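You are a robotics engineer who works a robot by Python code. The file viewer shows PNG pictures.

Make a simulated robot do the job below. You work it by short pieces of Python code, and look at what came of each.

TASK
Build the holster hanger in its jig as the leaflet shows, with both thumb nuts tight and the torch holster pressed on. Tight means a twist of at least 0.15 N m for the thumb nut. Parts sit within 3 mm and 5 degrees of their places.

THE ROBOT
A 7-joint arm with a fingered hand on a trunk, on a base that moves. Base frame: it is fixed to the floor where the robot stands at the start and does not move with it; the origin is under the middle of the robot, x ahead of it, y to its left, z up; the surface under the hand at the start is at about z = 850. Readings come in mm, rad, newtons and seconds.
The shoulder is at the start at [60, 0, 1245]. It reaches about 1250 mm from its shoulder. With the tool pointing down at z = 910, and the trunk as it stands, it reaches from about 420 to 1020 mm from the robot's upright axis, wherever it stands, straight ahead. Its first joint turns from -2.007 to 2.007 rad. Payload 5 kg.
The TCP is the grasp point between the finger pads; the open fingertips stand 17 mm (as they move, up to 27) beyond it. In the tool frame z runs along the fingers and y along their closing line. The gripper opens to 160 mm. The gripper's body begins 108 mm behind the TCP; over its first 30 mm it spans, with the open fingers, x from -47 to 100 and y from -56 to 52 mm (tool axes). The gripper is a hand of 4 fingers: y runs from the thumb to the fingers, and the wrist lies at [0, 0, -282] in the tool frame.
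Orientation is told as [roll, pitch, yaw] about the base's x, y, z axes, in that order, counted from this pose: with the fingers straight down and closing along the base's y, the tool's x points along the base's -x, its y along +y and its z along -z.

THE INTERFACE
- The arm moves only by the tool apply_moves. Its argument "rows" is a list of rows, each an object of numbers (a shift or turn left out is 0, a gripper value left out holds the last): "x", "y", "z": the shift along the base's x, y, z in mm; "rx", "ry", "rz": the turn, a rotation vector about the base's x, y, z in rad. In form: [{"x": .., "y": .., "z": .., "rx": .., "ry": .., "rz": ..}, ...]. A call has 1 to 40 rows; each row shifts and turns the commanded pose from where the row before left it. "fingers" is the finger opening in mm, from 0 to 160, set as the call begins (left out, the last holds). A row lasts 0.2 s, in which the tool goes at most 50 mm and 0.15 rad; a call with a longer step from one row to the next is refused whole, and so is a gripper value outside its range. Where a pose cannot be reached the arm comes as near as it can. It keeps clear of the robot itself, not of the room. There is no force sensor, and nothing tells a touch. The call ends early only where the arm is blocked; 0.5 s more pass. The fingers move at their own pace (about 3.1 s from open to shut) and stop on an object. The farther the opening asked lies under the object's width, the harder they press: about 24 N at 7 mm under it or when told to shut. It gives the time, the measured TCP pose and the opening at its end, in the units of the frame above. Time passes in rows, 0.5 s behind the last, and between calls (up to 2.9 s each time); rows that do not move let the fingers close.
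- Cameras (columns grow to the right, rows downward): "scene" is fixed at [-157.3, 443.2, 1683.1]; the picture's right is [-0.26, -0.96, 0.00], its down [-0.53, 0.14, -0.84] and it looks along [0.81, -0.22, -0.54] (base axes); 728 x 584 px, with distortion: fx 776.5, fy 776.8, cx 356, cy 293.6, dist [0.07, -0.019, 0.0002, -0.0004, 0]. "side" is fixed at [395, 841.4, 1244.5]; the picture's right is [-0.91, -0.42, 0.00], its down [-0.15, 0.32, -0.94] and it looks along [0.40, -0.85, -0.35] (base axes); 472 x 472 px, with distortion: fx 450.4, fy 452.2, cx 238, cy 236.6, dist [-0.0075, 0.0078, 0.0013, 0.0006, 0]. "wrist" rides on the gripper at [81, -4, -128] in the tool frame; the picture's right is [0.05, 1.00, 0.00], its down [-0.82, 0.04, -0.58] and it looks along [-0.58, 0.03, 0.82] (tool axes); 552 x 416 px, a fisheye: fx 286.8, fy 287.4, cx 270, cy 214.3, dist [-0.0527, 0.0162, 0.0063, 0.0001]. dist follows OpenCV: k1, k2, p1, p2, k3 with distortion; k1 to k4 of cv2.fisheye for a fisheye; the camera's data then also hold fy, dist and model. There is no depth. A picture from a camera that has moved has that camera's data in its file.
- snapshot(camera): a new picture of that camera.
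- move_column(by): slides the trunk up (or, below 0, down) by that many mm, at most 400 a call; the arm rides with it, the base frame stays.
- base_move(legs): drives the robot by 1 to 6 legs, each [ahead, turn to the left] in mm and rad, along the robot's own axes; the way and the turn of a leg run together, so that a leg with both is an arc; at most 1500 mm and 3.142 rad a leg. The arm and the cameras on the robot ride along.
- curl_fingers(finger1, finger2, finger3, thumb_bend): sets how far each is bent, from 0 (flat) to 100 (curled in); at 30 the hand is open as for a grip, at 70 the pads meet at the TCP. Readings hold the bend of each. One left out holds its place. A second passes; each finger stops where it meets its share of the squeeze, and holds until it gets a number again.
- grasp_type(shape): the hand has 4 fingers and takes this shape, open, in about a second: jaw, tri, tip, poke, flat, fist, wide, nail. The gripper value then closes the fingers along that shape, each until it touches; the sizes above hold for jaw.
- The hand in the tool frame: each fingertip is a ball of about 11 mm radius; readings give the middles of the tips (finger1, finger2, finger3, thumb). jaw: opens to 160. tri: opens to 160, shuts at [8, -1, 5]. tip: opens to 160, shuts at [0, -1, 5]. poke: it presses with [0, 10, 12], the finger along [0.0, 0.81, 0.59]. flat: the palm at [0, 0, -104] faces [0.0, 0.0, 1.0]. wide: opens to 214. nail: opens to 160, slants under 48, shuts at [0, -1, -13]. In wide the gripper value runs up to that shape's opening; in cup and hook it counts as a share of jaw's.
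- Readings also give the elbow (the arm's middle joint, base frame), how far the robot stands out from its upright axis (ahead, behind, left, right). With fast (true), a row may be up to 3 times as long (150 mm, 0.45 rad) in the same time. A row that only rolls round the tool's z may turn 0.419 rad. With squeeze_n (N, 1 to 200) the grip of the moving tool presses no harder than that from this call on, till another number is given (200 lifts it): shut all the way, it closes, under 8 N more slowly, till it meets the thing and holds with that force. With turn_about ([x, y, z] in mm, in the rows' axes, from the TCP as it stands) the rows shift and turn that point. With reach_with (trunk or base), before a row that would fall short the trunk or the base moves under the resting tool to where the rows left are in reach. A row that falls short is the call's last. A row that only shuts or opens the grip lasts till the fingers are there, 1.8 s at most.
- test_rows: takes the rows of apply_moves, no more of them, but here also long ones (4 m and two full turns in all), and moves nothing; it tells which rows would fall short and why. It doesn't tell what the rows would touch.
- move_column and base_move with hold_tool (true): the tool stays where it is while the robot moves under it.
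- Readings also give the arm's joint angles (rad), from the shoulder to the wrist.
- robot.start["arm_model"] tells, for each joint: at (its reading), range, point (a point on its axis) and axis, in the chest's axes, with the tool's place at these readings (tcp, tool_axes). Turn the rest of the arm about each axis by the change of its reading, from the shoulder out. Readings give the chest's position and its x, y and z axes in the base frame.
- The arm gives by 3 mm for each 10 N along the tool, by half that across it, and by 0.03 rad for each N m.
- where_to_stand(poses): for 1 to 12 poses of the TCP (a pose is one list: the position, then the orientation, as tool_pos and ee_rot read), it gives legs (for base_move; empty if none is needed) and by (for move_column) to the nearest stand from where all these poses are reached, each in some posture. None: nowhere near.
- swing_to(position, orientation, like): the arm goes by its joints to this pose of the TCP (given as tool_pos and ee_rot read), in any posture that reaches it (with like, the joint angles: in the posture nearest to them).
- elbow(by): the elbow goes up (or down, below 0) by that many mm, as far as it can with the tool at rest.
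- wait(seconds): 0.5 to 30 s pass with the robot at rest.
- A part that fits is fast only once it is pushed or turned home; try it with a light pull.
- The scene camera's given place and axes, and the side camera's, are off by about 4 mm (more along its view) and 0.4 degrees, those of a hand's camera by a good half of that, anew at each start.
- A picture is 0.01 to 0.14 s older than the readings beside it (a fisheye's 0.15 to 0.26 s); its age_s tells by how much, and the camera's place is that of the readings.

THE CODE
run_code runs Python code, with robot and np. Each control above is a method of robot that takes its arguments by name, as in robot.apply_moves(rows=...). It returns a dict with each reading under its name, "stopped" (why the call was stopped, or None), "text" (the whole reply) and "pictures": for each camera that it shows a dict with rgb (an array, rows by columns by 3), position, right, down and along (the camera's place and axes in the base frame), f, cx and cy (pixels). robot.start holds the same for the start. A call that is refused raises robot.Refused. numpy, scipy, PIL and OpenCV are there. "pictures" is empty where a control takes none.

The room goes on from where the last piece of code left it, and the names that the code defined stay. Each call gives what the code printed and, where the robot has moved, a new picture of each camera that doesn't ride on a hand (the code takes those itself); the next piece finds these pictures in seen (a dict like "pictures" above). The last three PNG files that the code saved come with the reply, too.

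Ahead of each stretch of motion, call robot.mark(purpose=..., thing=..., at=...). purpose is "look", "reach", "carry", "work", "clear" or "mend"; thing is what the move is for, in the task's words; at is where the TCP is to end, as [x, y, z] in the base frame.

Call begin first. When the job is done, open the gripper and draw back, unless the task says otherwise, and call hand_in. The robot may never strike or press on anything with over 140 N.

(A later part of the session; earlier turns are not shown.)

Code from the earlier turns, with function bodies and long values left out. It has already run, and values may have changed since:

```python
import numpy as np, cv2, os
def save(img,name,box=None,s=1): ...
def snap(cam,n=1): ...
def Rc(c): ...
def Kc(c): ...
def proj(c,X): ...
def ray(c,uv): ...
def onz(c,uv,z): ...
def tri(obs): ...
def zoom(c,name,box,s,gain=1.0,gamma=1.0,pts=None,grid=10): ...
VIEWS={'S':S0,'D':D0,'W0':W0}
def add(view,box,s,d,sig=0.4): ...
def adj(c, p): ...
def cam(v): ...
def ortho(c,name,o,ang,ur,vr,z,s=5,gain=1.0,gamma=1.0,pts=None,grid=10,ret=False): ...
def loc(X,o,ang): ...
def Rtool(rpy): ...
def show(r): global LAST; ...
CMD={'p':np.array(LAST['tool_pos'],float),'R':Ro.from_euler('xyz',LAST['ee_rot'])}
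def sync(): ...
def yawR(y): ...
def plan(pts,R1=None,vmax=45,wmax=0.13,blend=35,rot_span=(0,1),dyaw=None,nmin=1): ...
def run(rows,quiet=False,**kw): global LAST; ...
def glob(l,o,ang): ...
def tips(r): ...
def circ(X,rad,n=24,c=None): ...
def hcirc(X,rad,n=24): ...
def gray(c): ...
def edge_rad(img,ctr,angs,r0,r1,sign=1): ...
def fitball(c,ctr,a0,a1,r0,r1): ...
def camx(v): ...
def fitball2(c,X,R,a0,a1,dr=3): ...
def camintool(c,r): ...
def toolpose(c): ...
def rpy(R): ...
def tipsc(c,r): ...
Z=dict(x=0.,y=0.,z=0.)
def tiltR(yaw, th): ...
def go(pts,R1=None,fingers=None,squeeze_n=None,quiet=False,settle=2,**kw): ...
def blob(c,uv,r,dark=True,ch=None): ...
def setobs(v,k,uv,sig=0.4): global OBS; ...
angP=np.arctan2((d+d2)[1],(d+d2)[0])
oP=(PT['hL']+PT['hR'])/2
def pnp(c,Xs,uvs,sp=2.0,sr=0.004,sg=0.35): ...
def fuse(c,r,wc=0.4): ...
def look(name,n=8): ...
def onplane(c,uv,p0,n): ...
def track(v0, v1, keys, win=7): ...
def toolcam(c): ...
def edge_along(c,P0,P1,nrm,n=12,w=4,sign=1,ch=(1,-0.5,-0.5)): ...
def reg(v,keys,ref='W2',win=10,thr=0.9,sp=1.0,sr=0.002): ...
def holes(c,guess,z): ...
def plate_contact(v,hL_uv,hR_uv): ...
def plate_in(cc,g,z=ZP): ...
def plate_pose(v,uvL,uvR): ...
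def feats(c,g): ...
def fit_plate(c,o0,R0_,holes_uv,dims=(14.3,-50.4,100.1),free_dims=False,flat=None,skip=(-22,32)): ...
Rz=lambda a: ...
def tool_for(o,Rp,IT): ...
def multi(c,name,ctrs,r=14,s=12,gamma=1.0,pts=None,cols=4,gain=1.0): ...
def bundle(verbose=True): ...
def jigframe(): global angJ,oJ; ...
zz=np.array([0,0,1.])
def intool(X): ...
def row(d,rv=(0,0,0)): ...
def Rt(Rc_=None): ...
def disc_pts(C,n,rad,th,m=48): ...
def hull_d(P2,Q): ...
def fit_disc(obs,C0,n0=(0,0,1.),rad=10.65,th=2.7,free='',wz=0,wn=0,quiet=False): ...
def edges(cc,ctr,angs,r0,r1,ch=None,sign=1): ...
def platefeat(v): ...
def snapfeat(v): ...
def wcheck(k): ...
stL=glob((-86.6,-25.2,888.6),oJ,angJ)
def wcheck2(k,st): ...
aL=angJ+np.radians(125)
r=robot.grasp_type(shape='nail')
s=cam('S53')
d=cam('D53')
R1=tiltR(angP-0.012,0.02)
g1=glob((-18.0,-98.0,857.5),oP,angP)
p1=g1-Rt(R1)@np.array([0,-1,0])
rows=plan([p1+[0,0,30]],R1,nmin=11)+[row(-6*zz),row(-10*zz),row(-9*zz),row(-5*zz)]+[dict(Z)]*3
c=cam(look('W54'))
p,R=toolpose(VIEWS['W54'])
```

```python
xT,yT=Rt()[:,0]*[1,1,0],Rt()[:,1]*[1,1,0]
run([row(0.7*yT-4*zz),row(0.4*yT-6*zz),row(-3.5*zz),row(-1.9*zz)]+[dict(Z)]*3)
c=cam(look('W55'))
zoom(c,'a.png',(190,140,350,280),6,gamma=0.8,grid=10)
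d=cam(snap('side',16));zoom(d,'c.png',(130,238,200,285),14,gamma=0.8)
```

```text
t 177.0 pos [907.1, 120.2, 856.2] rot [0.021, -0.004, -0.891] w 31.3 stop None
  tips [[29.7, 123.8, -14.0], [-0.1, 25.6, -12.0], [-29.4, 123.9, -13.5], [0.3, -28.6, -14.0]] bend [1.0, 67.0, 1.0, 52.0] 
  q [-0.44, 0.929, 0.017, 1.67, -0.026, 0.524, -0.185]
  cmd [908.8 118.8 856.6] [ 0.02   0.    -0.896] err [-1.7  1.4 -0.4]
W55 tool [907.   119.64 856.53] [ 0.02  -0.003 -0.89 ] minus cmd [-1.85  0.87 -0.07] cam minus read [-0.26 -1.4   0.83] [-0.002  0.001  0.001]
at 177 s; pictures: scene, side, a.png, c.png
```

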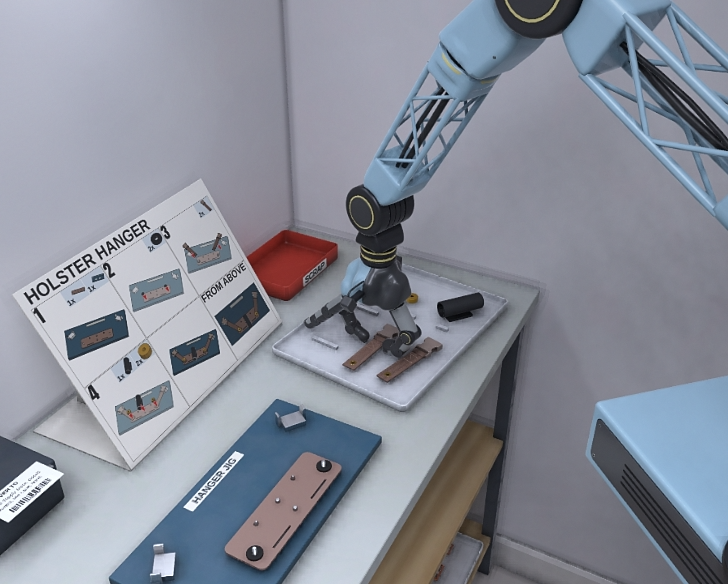

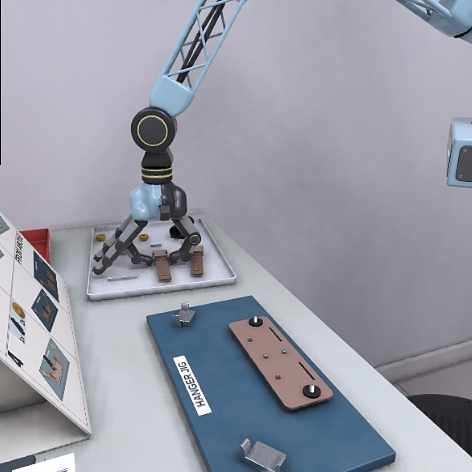

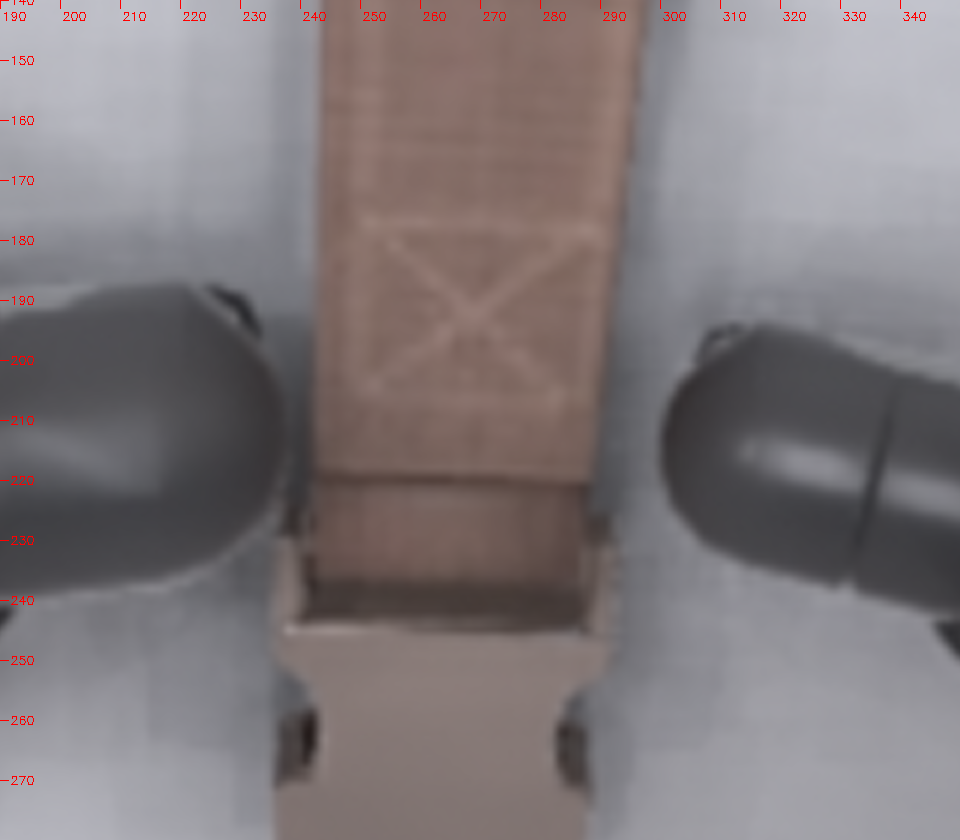

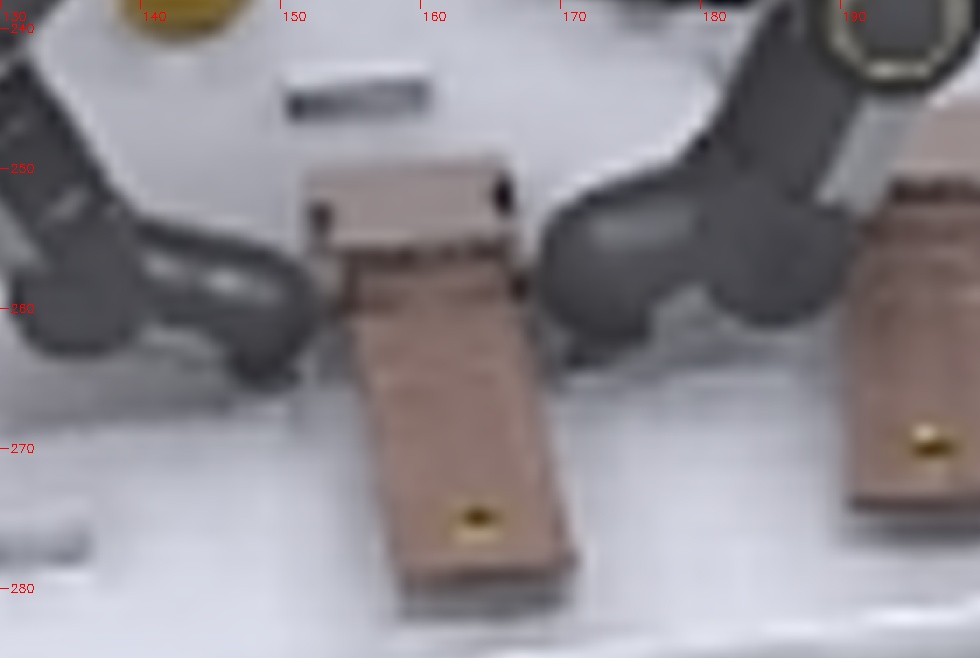

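```python
run([row(1.8*zz-0.4*yT),dict(Z),dict(Z),dict(Z),dict(Z),dict(Z)],fingers=5,squeeze_n=15)
c=cam(look('W56'))
zoom(c,'a.png',(190,40,350,280),4,gamma=0.8,grid=10)
d=cam(snap('side',16));zoom(d,'c.png',(130,238,200,285),14,gamma=0.8)
```

```text
t 178.6 pos [907.5, 119.1, 859.5] rot [0.021, -0.004, -0.891] w 15.2 stop None
  tips [[29.7, 116.1, -6.1], [-0.3, 15.6, -11.4], [-29.8, 115.1, -7.3], [0.7, -21.9, -13.7]] bend [9.0, 72.0, 10.0, 55.0] 
  q [-0.44, 0.923, 0.019, 1.674, -0.026, 0.525, -0.185]
  cmd [908.5 118.5 858.4] [ 0.02   0.    -0.896] err [-1.   0.6  1.1]
W56 tool [907.38 119.22 859.53] [ 0.018 -0.003 -0.891] minus cmd [-1.15  0.7   1.13] cam minus read [-0.29  0.29  0.08] [-0.004  0.002  0.   ]
at 179 s; pictures: scene, side, a.png, c.png
```

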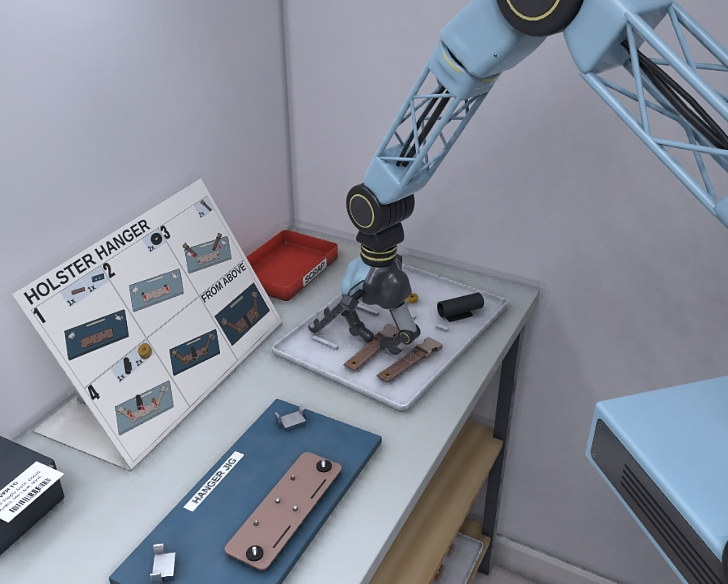

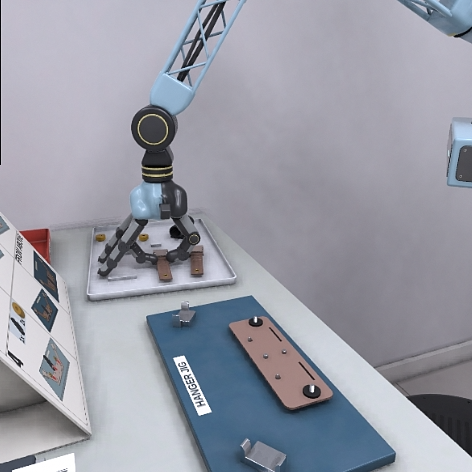

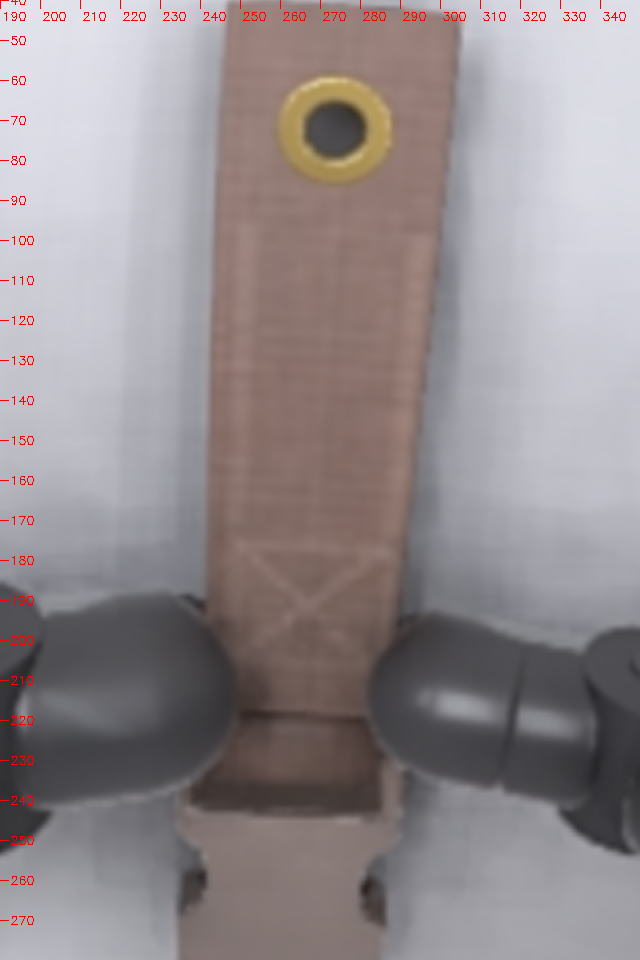

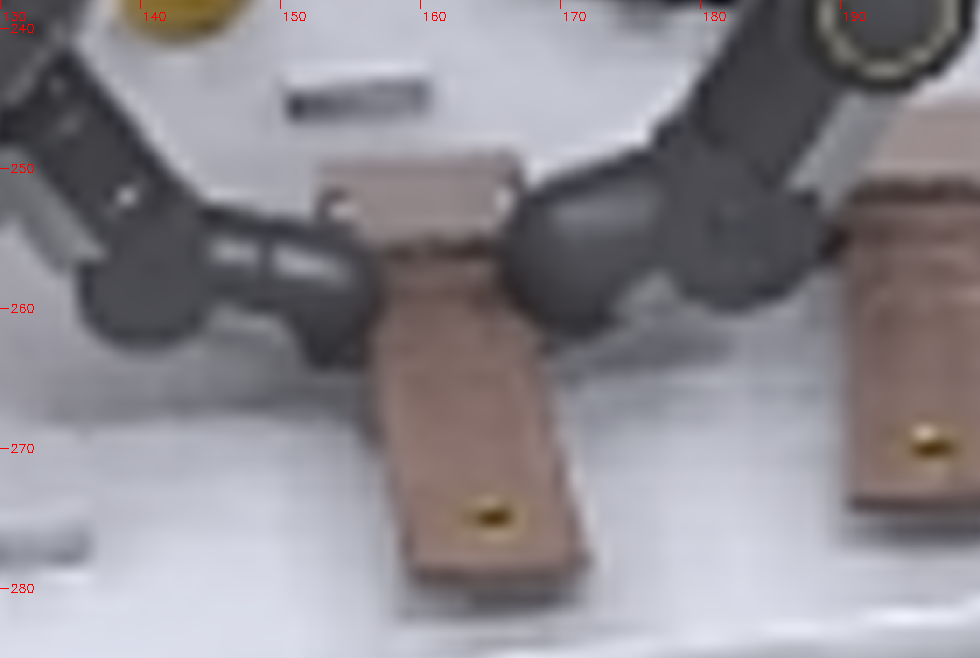

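```python
gL=stL+69*np.array([np.cos(aL),np.sin(aL),0]);gL[2]=879
robot.mark(purpose='carry',thing='strap',at=list(map(float,gL)))
run([row(2*zz),row(4*zz),row(5*zz),row(4*zz),dict(Z),dict(Z),dict(Z)])
c=cam(look('W57'))
zoom(c,'a.png',(190,40,350,290),4,gamma=0.8,grid=10)
d=cam(snap('side',16));zoom(d,'c.png',(130,232,200,285),14,gamma=0.8)
def strapfeat(v,ref='W56'):
    a=gray(VIEWS[ref]).astype(np.float32);b=gray(VIEWS[v]).astype(np.float32);out=[]
    for (u0,v0,u1,v1) in [(254,54,292,92),(250,225,278,250),(236,245,286,282)]:
        T=cv2.resize(a[v0:v1,u0:u1],None,fx=5,fy=5,interpolation=cv2.INTER_CUBIC);I=cv2.resize(b[v0-12:v1+12,u0-12:u1+12],None,fx=5,fy=5,interpolation=cv2.INTER_CUBIC)
        _,mx,_,l=cv2.minMaxLoc(cv2.matchTemplate(I,T,cv2.TM_CCOEFF_NORMED));out.append((l[0]/5-12,l[1]/5-12,round(mx,2)))
    return np.array(out)
print(strapfeat('W57'))
```

```text
t 180.3 pos [907.6, 118.6, 874.3] rot [0.021, -0.004, -0.891] w 5.1 stop None
  tips [[30.0, 124.6, -15.0], [0.3, 12.1, -11.9], [-30.0, 124.1, -13.9], [0.3, -15.9, -14.2]] bend [2.0, 74.0, 3.0, 86.0] 
  q [-0.438, 0.899, 0.019, 1.681, -0.026, 0.543, -0.185]
  cmd [908.5 118.5 873.4] [ 0.02   0.    -0.896] err [-0.9  0.1  0.9]
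W57 tool [907.28 118.91 874.61] [ 0.019 -0.004 -0.891] minus cmd [-1.25  0.39  1.21] cam minus read [-0.81  0.78  0.77] [-0.004 -0.001 -0.001]
[[-12.    -6.     0.64]
 [ -2.2  -12.     0.62]
 [ -7.4  -12.     0.13]]
at 180 s; pictures: scene, side, a.png, c.png
```

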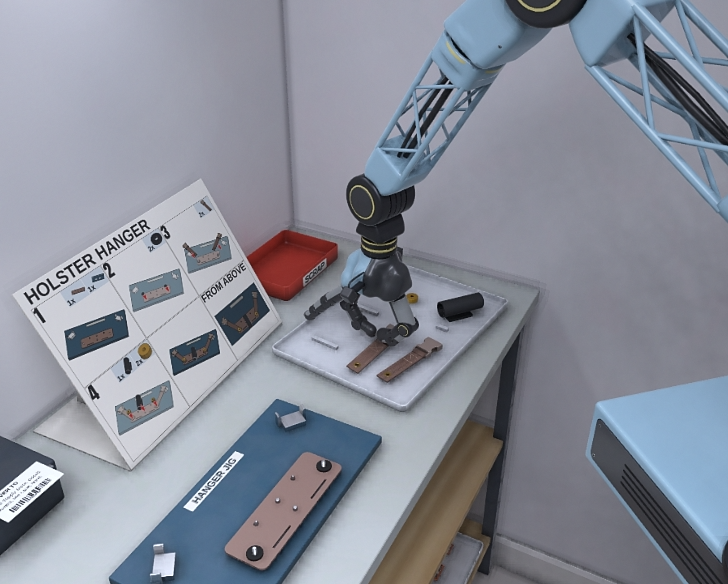

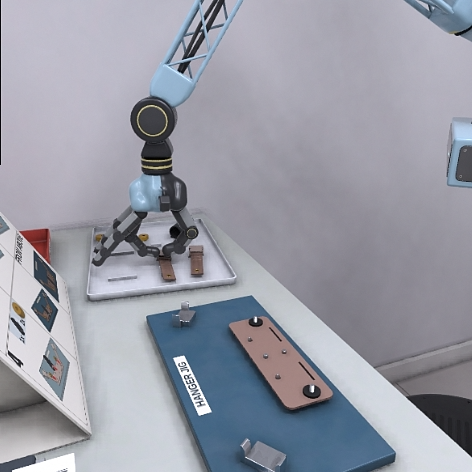

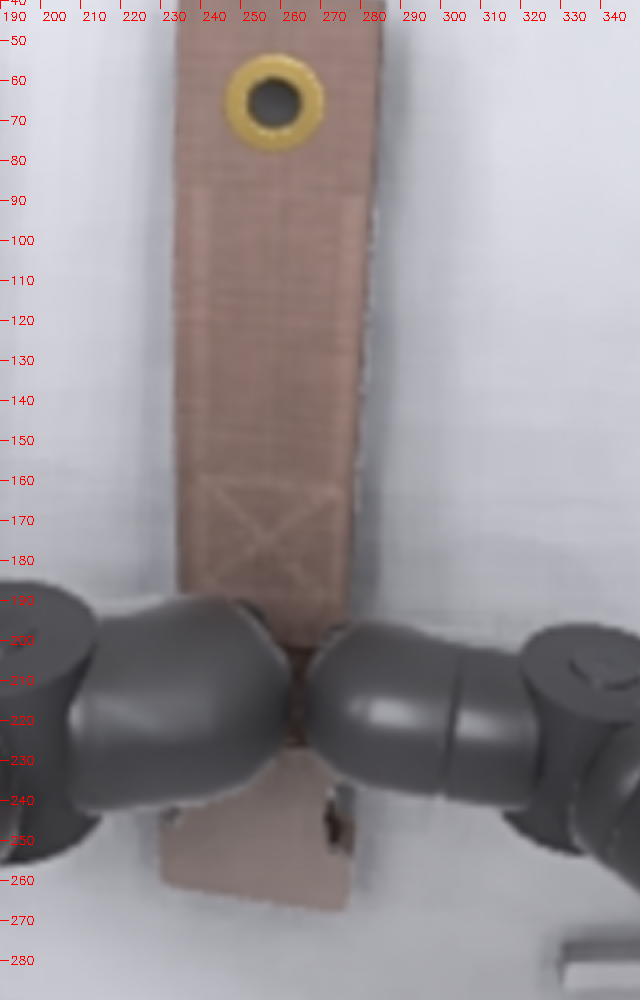

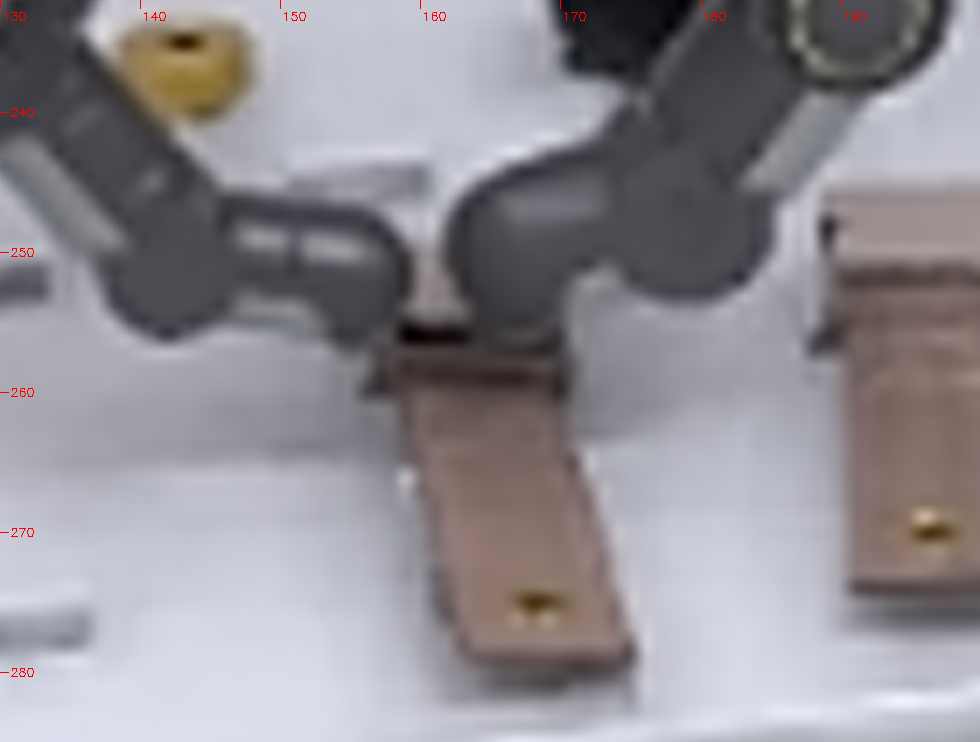

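```python
robot.mark(purpose='mend',thing='strap',at=list(map(float,glob((2,-106,864.5),oP,angP))))
run([row(-4*xT-2*yT+1*zz),row(-8*xT-3*yT+1*zz),row(-6*xT-2*yT),row(-2*xT),dict(Z),dict(Z),dict(Z)],fingers=33,squeeze_n=8)
c=cam(look('W58'));p,R=toolpose(VIEWS['W58'])
zoom(c,'a.png',(170,20,370,280),4,gamma=0.8,grid=10)
ortho(c,'b.png',oP,angP,(-110,50),(-150,-60),867.8,s=6,grid=10,pts=[p+R@[0,-1,0]])
VIEWS['D58']=snap('side',16);VIEWS['S58']=snap('scene',16)
d=cam('D58');zoom(d,'c.png',(130,232,210,290),12,gamma=0.8)
```

```text
t 181.8 pos [915.0, 98.3, 875.7] rot [0.021, -0.004, -0.891] w 31.0 stop None
  tips [[30.0, 124.6, -15.0], [0.5, 27.3, -11.9], [-30.4, 123.8, -15.4], [0.3, -28.8, -13.8]] bend [2.0, 67.0, 2.0, 52.0] 
  q [-0.405, 0.894, 0.023, 1.686, -0.031, 0.541, -0.213]
  cmd [915.6  98.5 875.4] [ 0.02   0.    -0.896] err [-0.6 -0.2  0.3]
W58 tool [914.52  98.85 875.91] [ 0.02  -0.005 -0.891] minus cmd [-1.04  0.32  0.51] cam minus read [-1.19  1.38  0.51] [-0.002 -0.001 -0.   ]
at 182 s; pictures: scene, side, a.png, b.png, c.png
```

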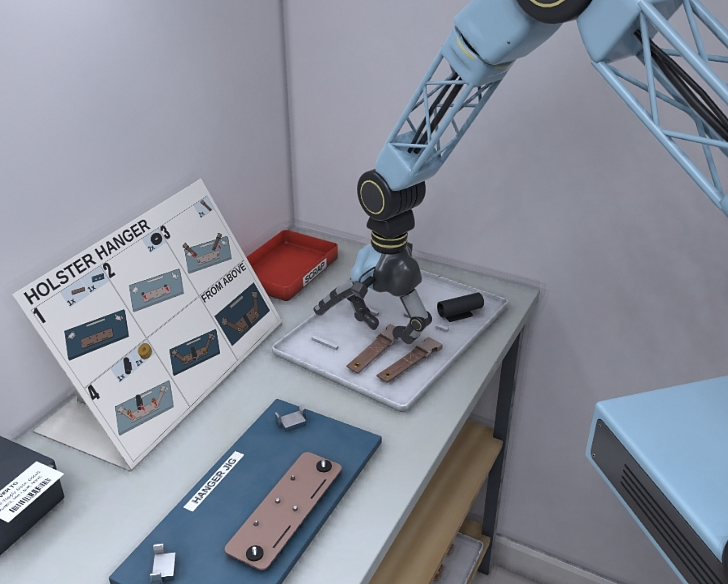

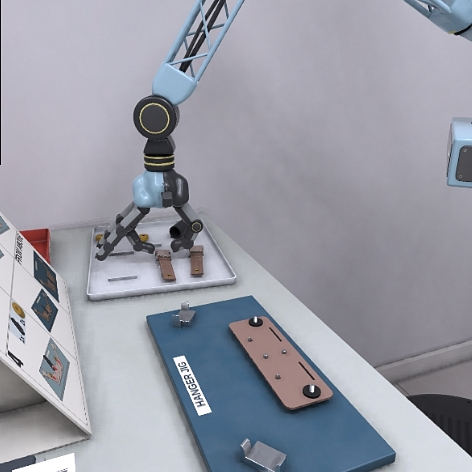

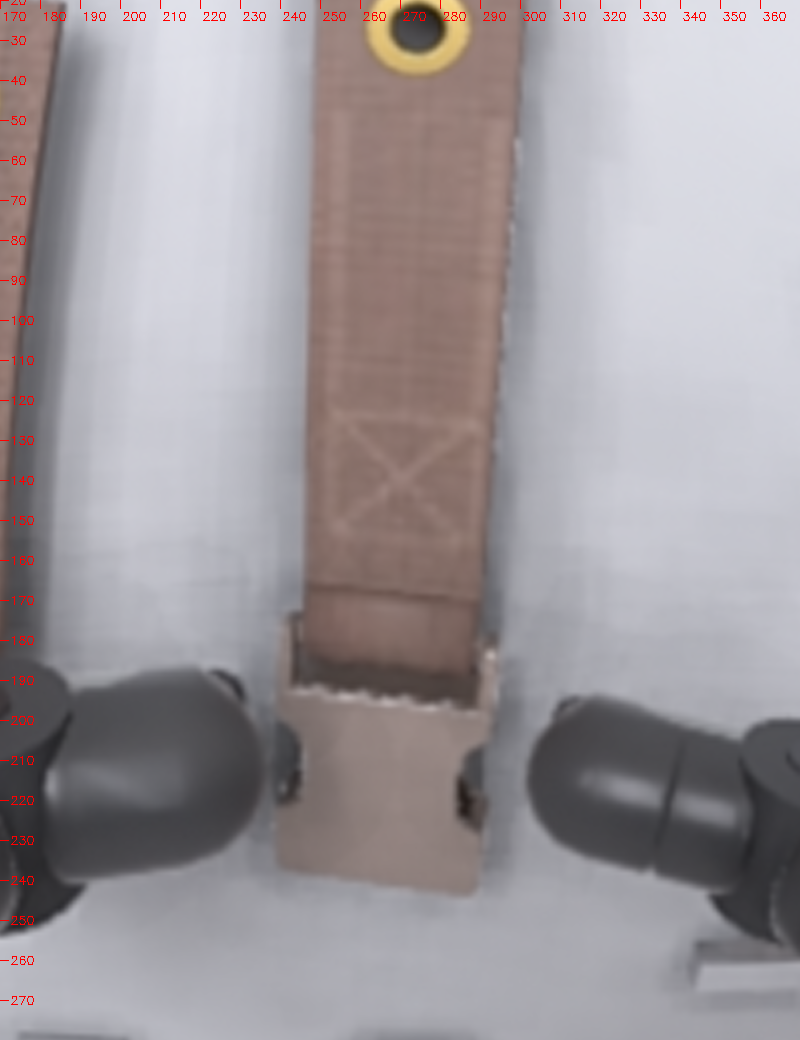

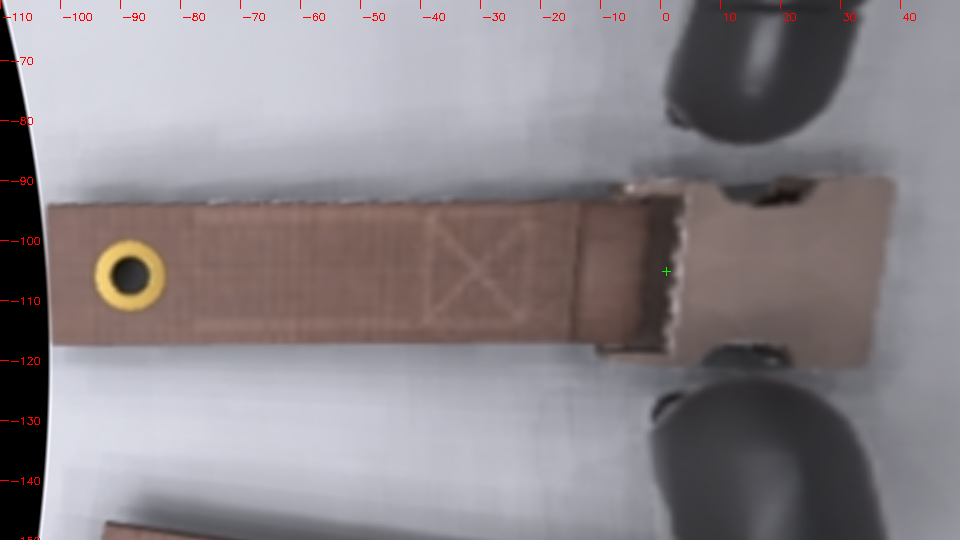

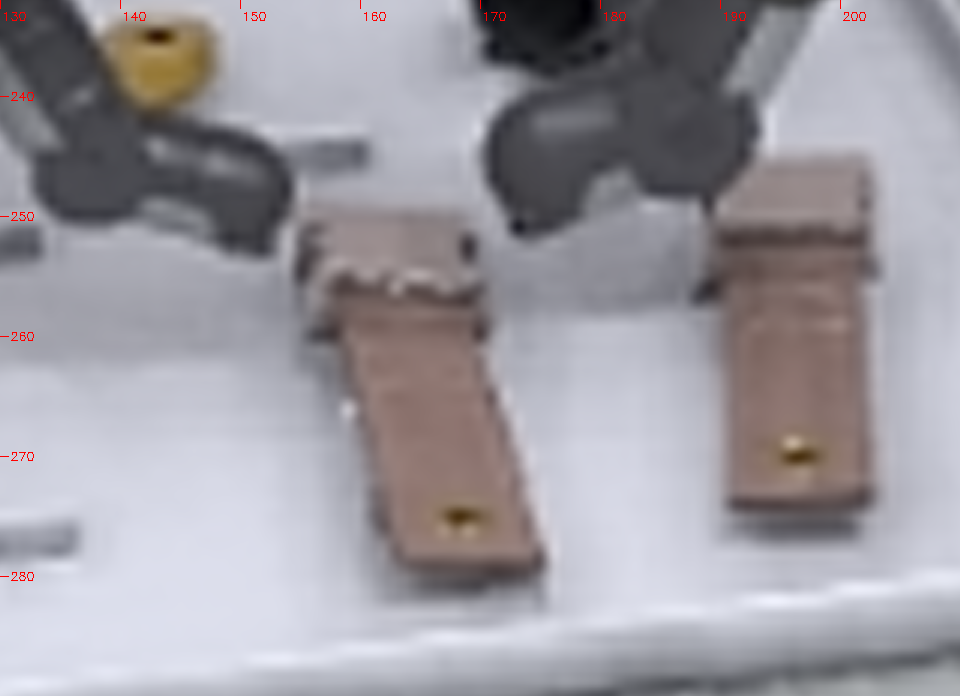

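```python
s=cam('S58');zoom(s,'a.png',(338,318,410,380),14,gamma=1.3,gain=1.1,grid=5)
zoom(d,'b.png',(148,243,182,287),22,gamma=1.3,gain=1.1,grid=5)
ortho(c,'c.png',oP,angP,(-105,45),(-130,-70),860,s=7,grid=10,gamma=1.6,gain=1.15)
```

```text
at 182 s; pictures: a.png, b.png, c.png
```

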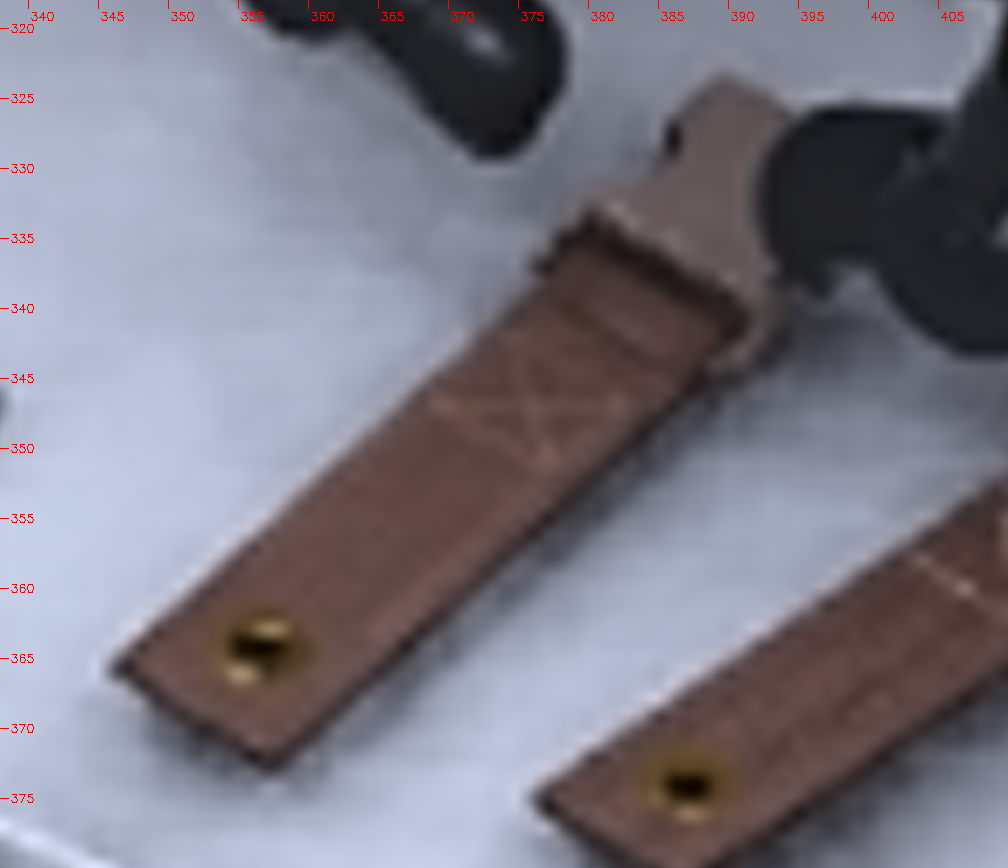

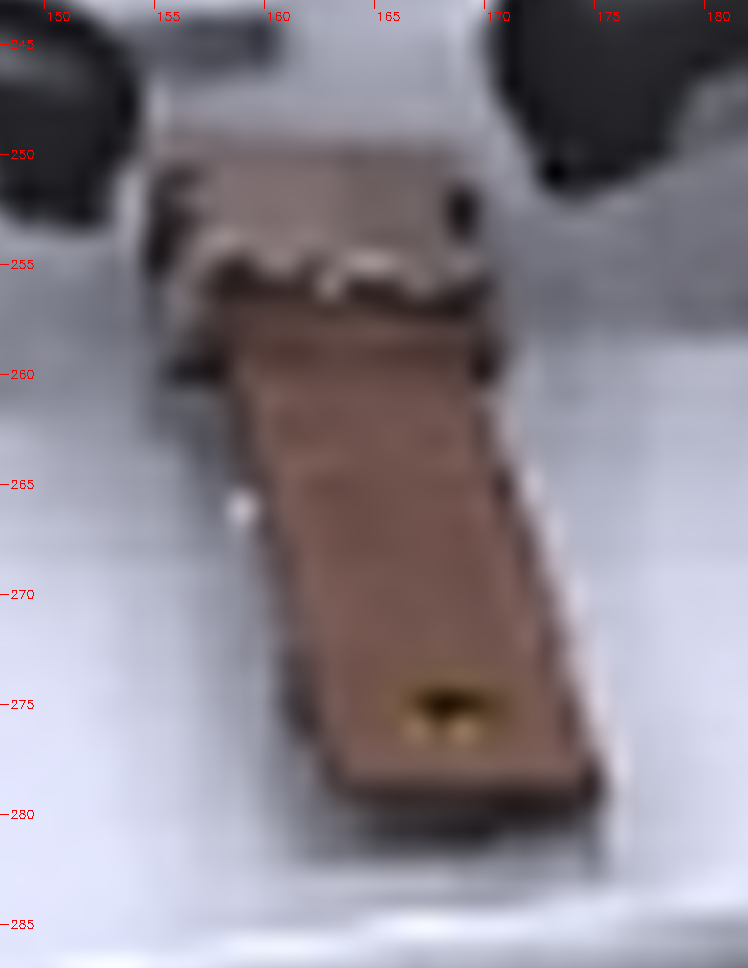

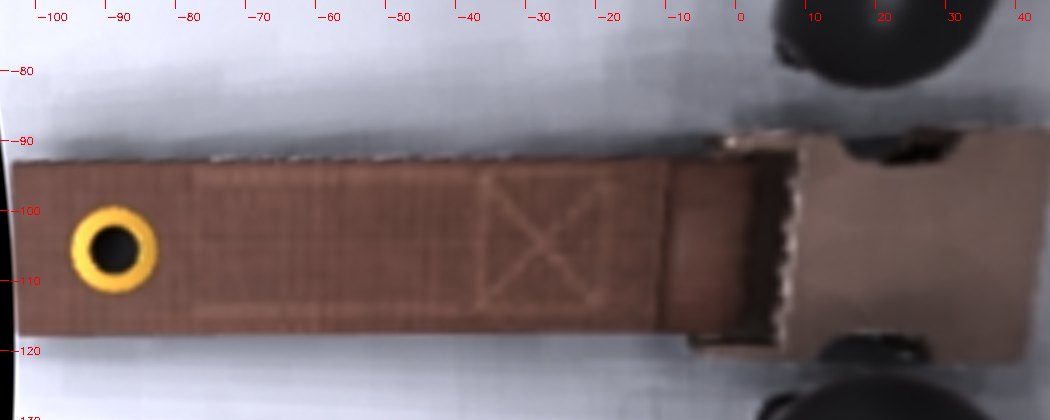

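```python
c=cam('W58');s=cam('S58');d=cam('D58')
zoom(c,'a.png',(230,0,320,60),8,gamma=0.9,grid=5)
ey=blob(c,(274.3,27),9)
for nm,o in {'eye':[(c,ey),(s,(356.4,364.3)),(d,(168.3,275.1))],'end+':[(s,(345.8,365.2)),(d,(163.2,278.2))],'end-':[(s,(357.3,372.0)),(d,(175.2,279.0))],
 'rear+':[(c,(288.3,243.6)),(s,(390,323.2)),(d,(155,249.3))],'rear-':[(c,(239.2,237.2)),(d,(169.3,249.5))],
 'X':[(c,(270.3,139.2)),(s,(375.8,347.2))],'front+':[(c,(288.8,197.4)),(s,(381.0,332.0))],'front-':[(c,(243.3,192.4)),(s,(391.5,339.0))]}.items():
    X,e=tri(o);print(nm,loc(X,oP,angP).round(1),np.abs(e).max())
zoom(cam('W31'),'b.png',(260,250,400,320),7,gamma=1.0,gain=1.3)
zoom(cam('W34'),'c.png',(260,255,400,325),7,gamma=1.0,gain=1.3)
```

```text
eye [ -88.5 -105.3  863.1] 1.01
end+ [-102.8  -93.3  864.7] 0.14
end- [-101.3 -116.3  859.6] 0.18
rear+ [ 38.3 -90.1 869.3] 0.96
rear- [  36.1 -121.4  866. ] 0.07
X [ -28.9 -104.8  863.2] 0.13
front+ [  1.7 -94.  873.1] 1.63
front- [   0.7 -118.4  869.2] 0.08
at 182 s; pictures: a.png, b.png, c.png
```

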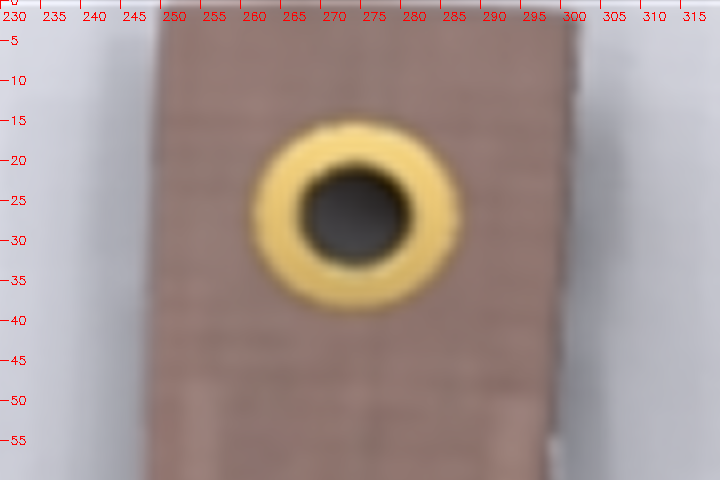

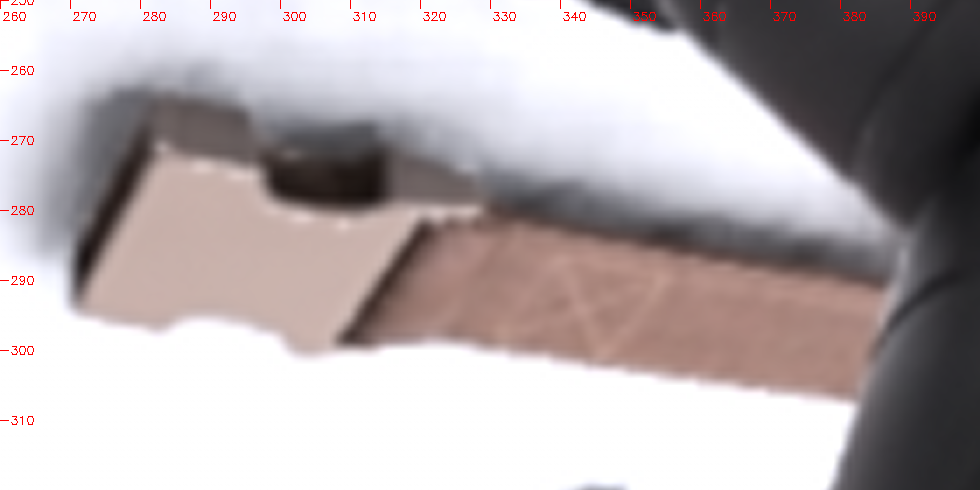

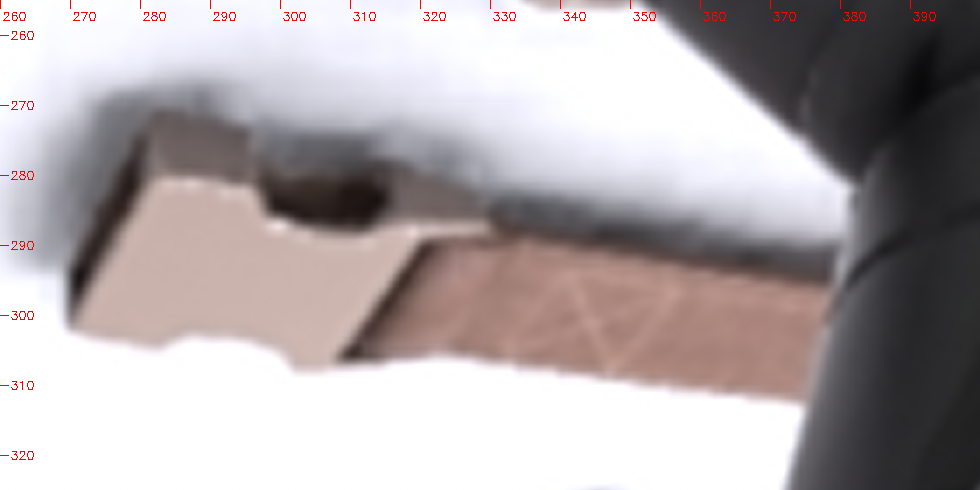

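```python
R1=tiltR(angP-0.148,0.0)
g2=glob((8.4,-175.9,864.5),oP,angP)
p1=g2-Rt(R1)@np.array([0,-1.5,0]);p1[2]=873
robot.mark(purpose='reach',thing='strap',at=list(map(float,g2)))
go([CMD['p']*0.8+p1*0.2+[0,0,7],p1+[0,0,9],p1],R1,vmax=20,blend=12,settle=3)
c=cam(look('W59'));p,R=toolpose(VIEWS['W59'])
zoom(c,'a.png',(170,0,370,280),3.5,gamma=0.8,grid=10)
ortho(c,'b.png',g2,angP-0.148,(-110,50),(-45,45),867.8,s=6,grid=10,pts=[p+R@[0,-1.5,0]])
```

```text
t 183.7 pos [863.5, 47.2, 873.4] rot [0.002, -0.003, -1.031] w 31.0 stop None
  tips [[30.0, 124.6, -15.0], [0.5, 27.3, -11.9], [-30.4, 123.8, -15.4], [0.3, -28.8, -13.8]] bend [2.0, 67.0, 2.0, 52.0] 
  q [-0.394, 0.827, -0.01, 1.866, 0.007, 0.447, -0.138]
  cmd [865.   48.4 873. ] [ 0.     0.    -1.032] err [-1.5 -1.2  0.4]
W59 tool [863.23  48.09 873.29] [ 0.001 -0.003 -1.03 ] minus cmd [-1.75 -0.34  0.29] cam minus read [-0.67  2.23 -0.27] [-0.001  0.     0.002]
at 184 s; pictures: scene, side, a.png, b.png
```

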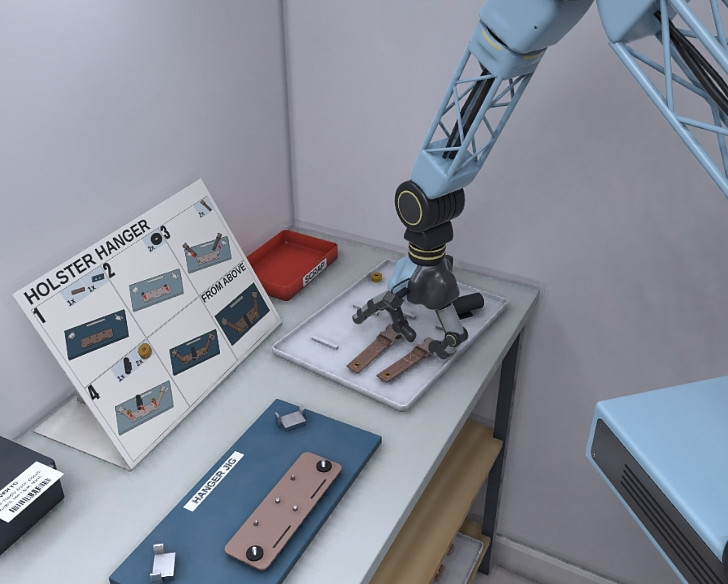

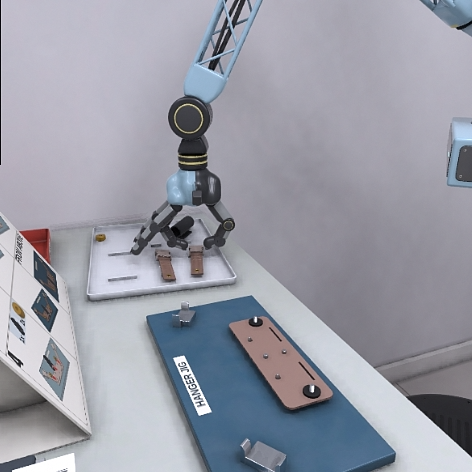

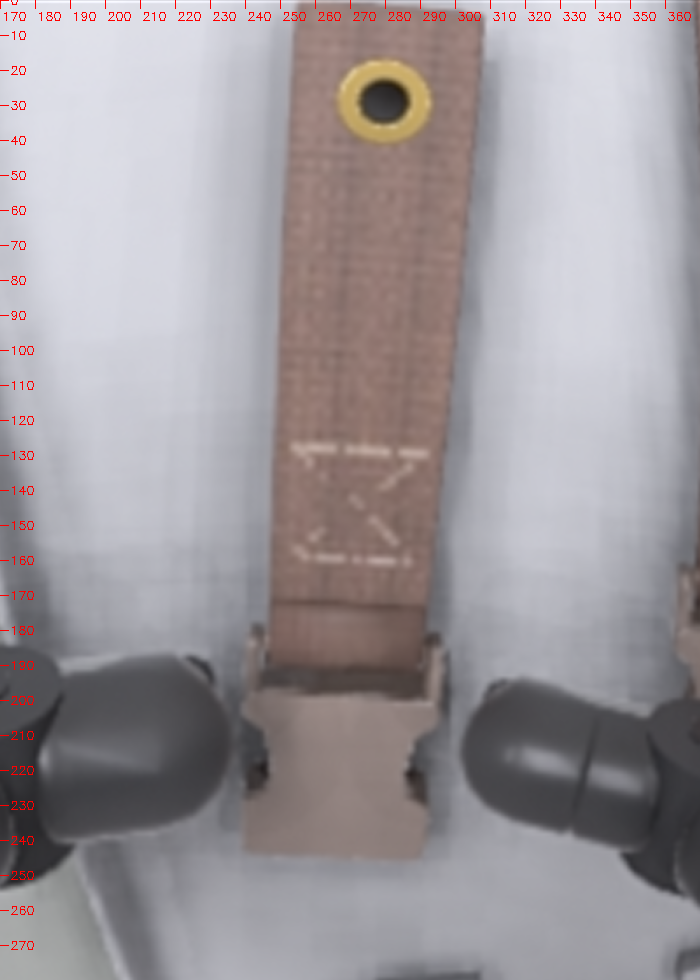

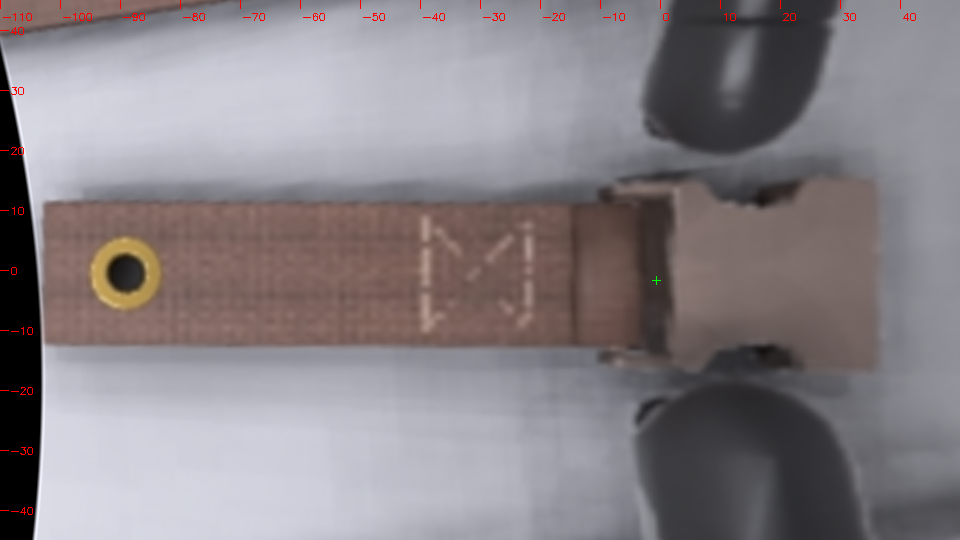

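```python
xT,yT=Rt()[:,0]*[1,1,0],Rt()[:,1]*[1,1,0]
run([row(0.6*yT-0.8*xT-3*zz),row(0.3*yT-0.4*xT-3.5*zz),row(-2.0*zz),row(-0.7*zz),dict(Z)])
run([dict(Z)]*5,fingers=14,squeeze_n=8)
c=cam(look('W60'))
zoom(c,'a.png',(190,140,350,280),6,gamma=0.8,grid=10)
d=cam(snap('side',16));zoom(d,'c.png',(160,228,230,282),14,gamma=0.8)
```

```text
t 185.1 pos [866.4, 48.4, 863.7] rot [0.002, -0.003, -1.031] w 31.0 stop None
  tips [[30.0, 124.6, -15.0], [0.5, 27.3, -11.9], [-30.4, 123.8, -15.4], [0.3, -28.8, -13.8]] bend [2.0, 67.0, 2.0, 52.0] 
  q [-0.393, 0.845, -0.009, 1.857, 0.007, 0.438, -0.138]
  cmd [866.4  47.9 863.8] [ 0.     0.    -1.032] err [ 0.   0.5 -0.1]
t 187.1 pos [866.8, 48.2, 865.1] rot [0.005, -0.005, -1.031] w 22.4 stop None
  tips [[29.5, 99.0, 2.3], [0.0, 22.0, -10.9], [-30.0, 97.7, 3.5], [0.5, -25.3, -14.1]] bend [24.0, 70.0, 24.0, 54.0] 
  q [-0.393, 0.843, -0.009, 1.859, 0.007, 0.433, -0.14]
  cmd [866.4  47.9 863.8] [ 0.     0.    -1.032] err [0.4 0.3 1.3]
W60 tool [866.24  48.58 865.52] [ 0.005 -0.004 -1.029] minus cmd [-0.13  0.72  1.72] cam minus read [-1.4   0.94  1.05] [0.001 0.002 0.003]
at 187 s; pictures: scene, side, a.png, c.png
```

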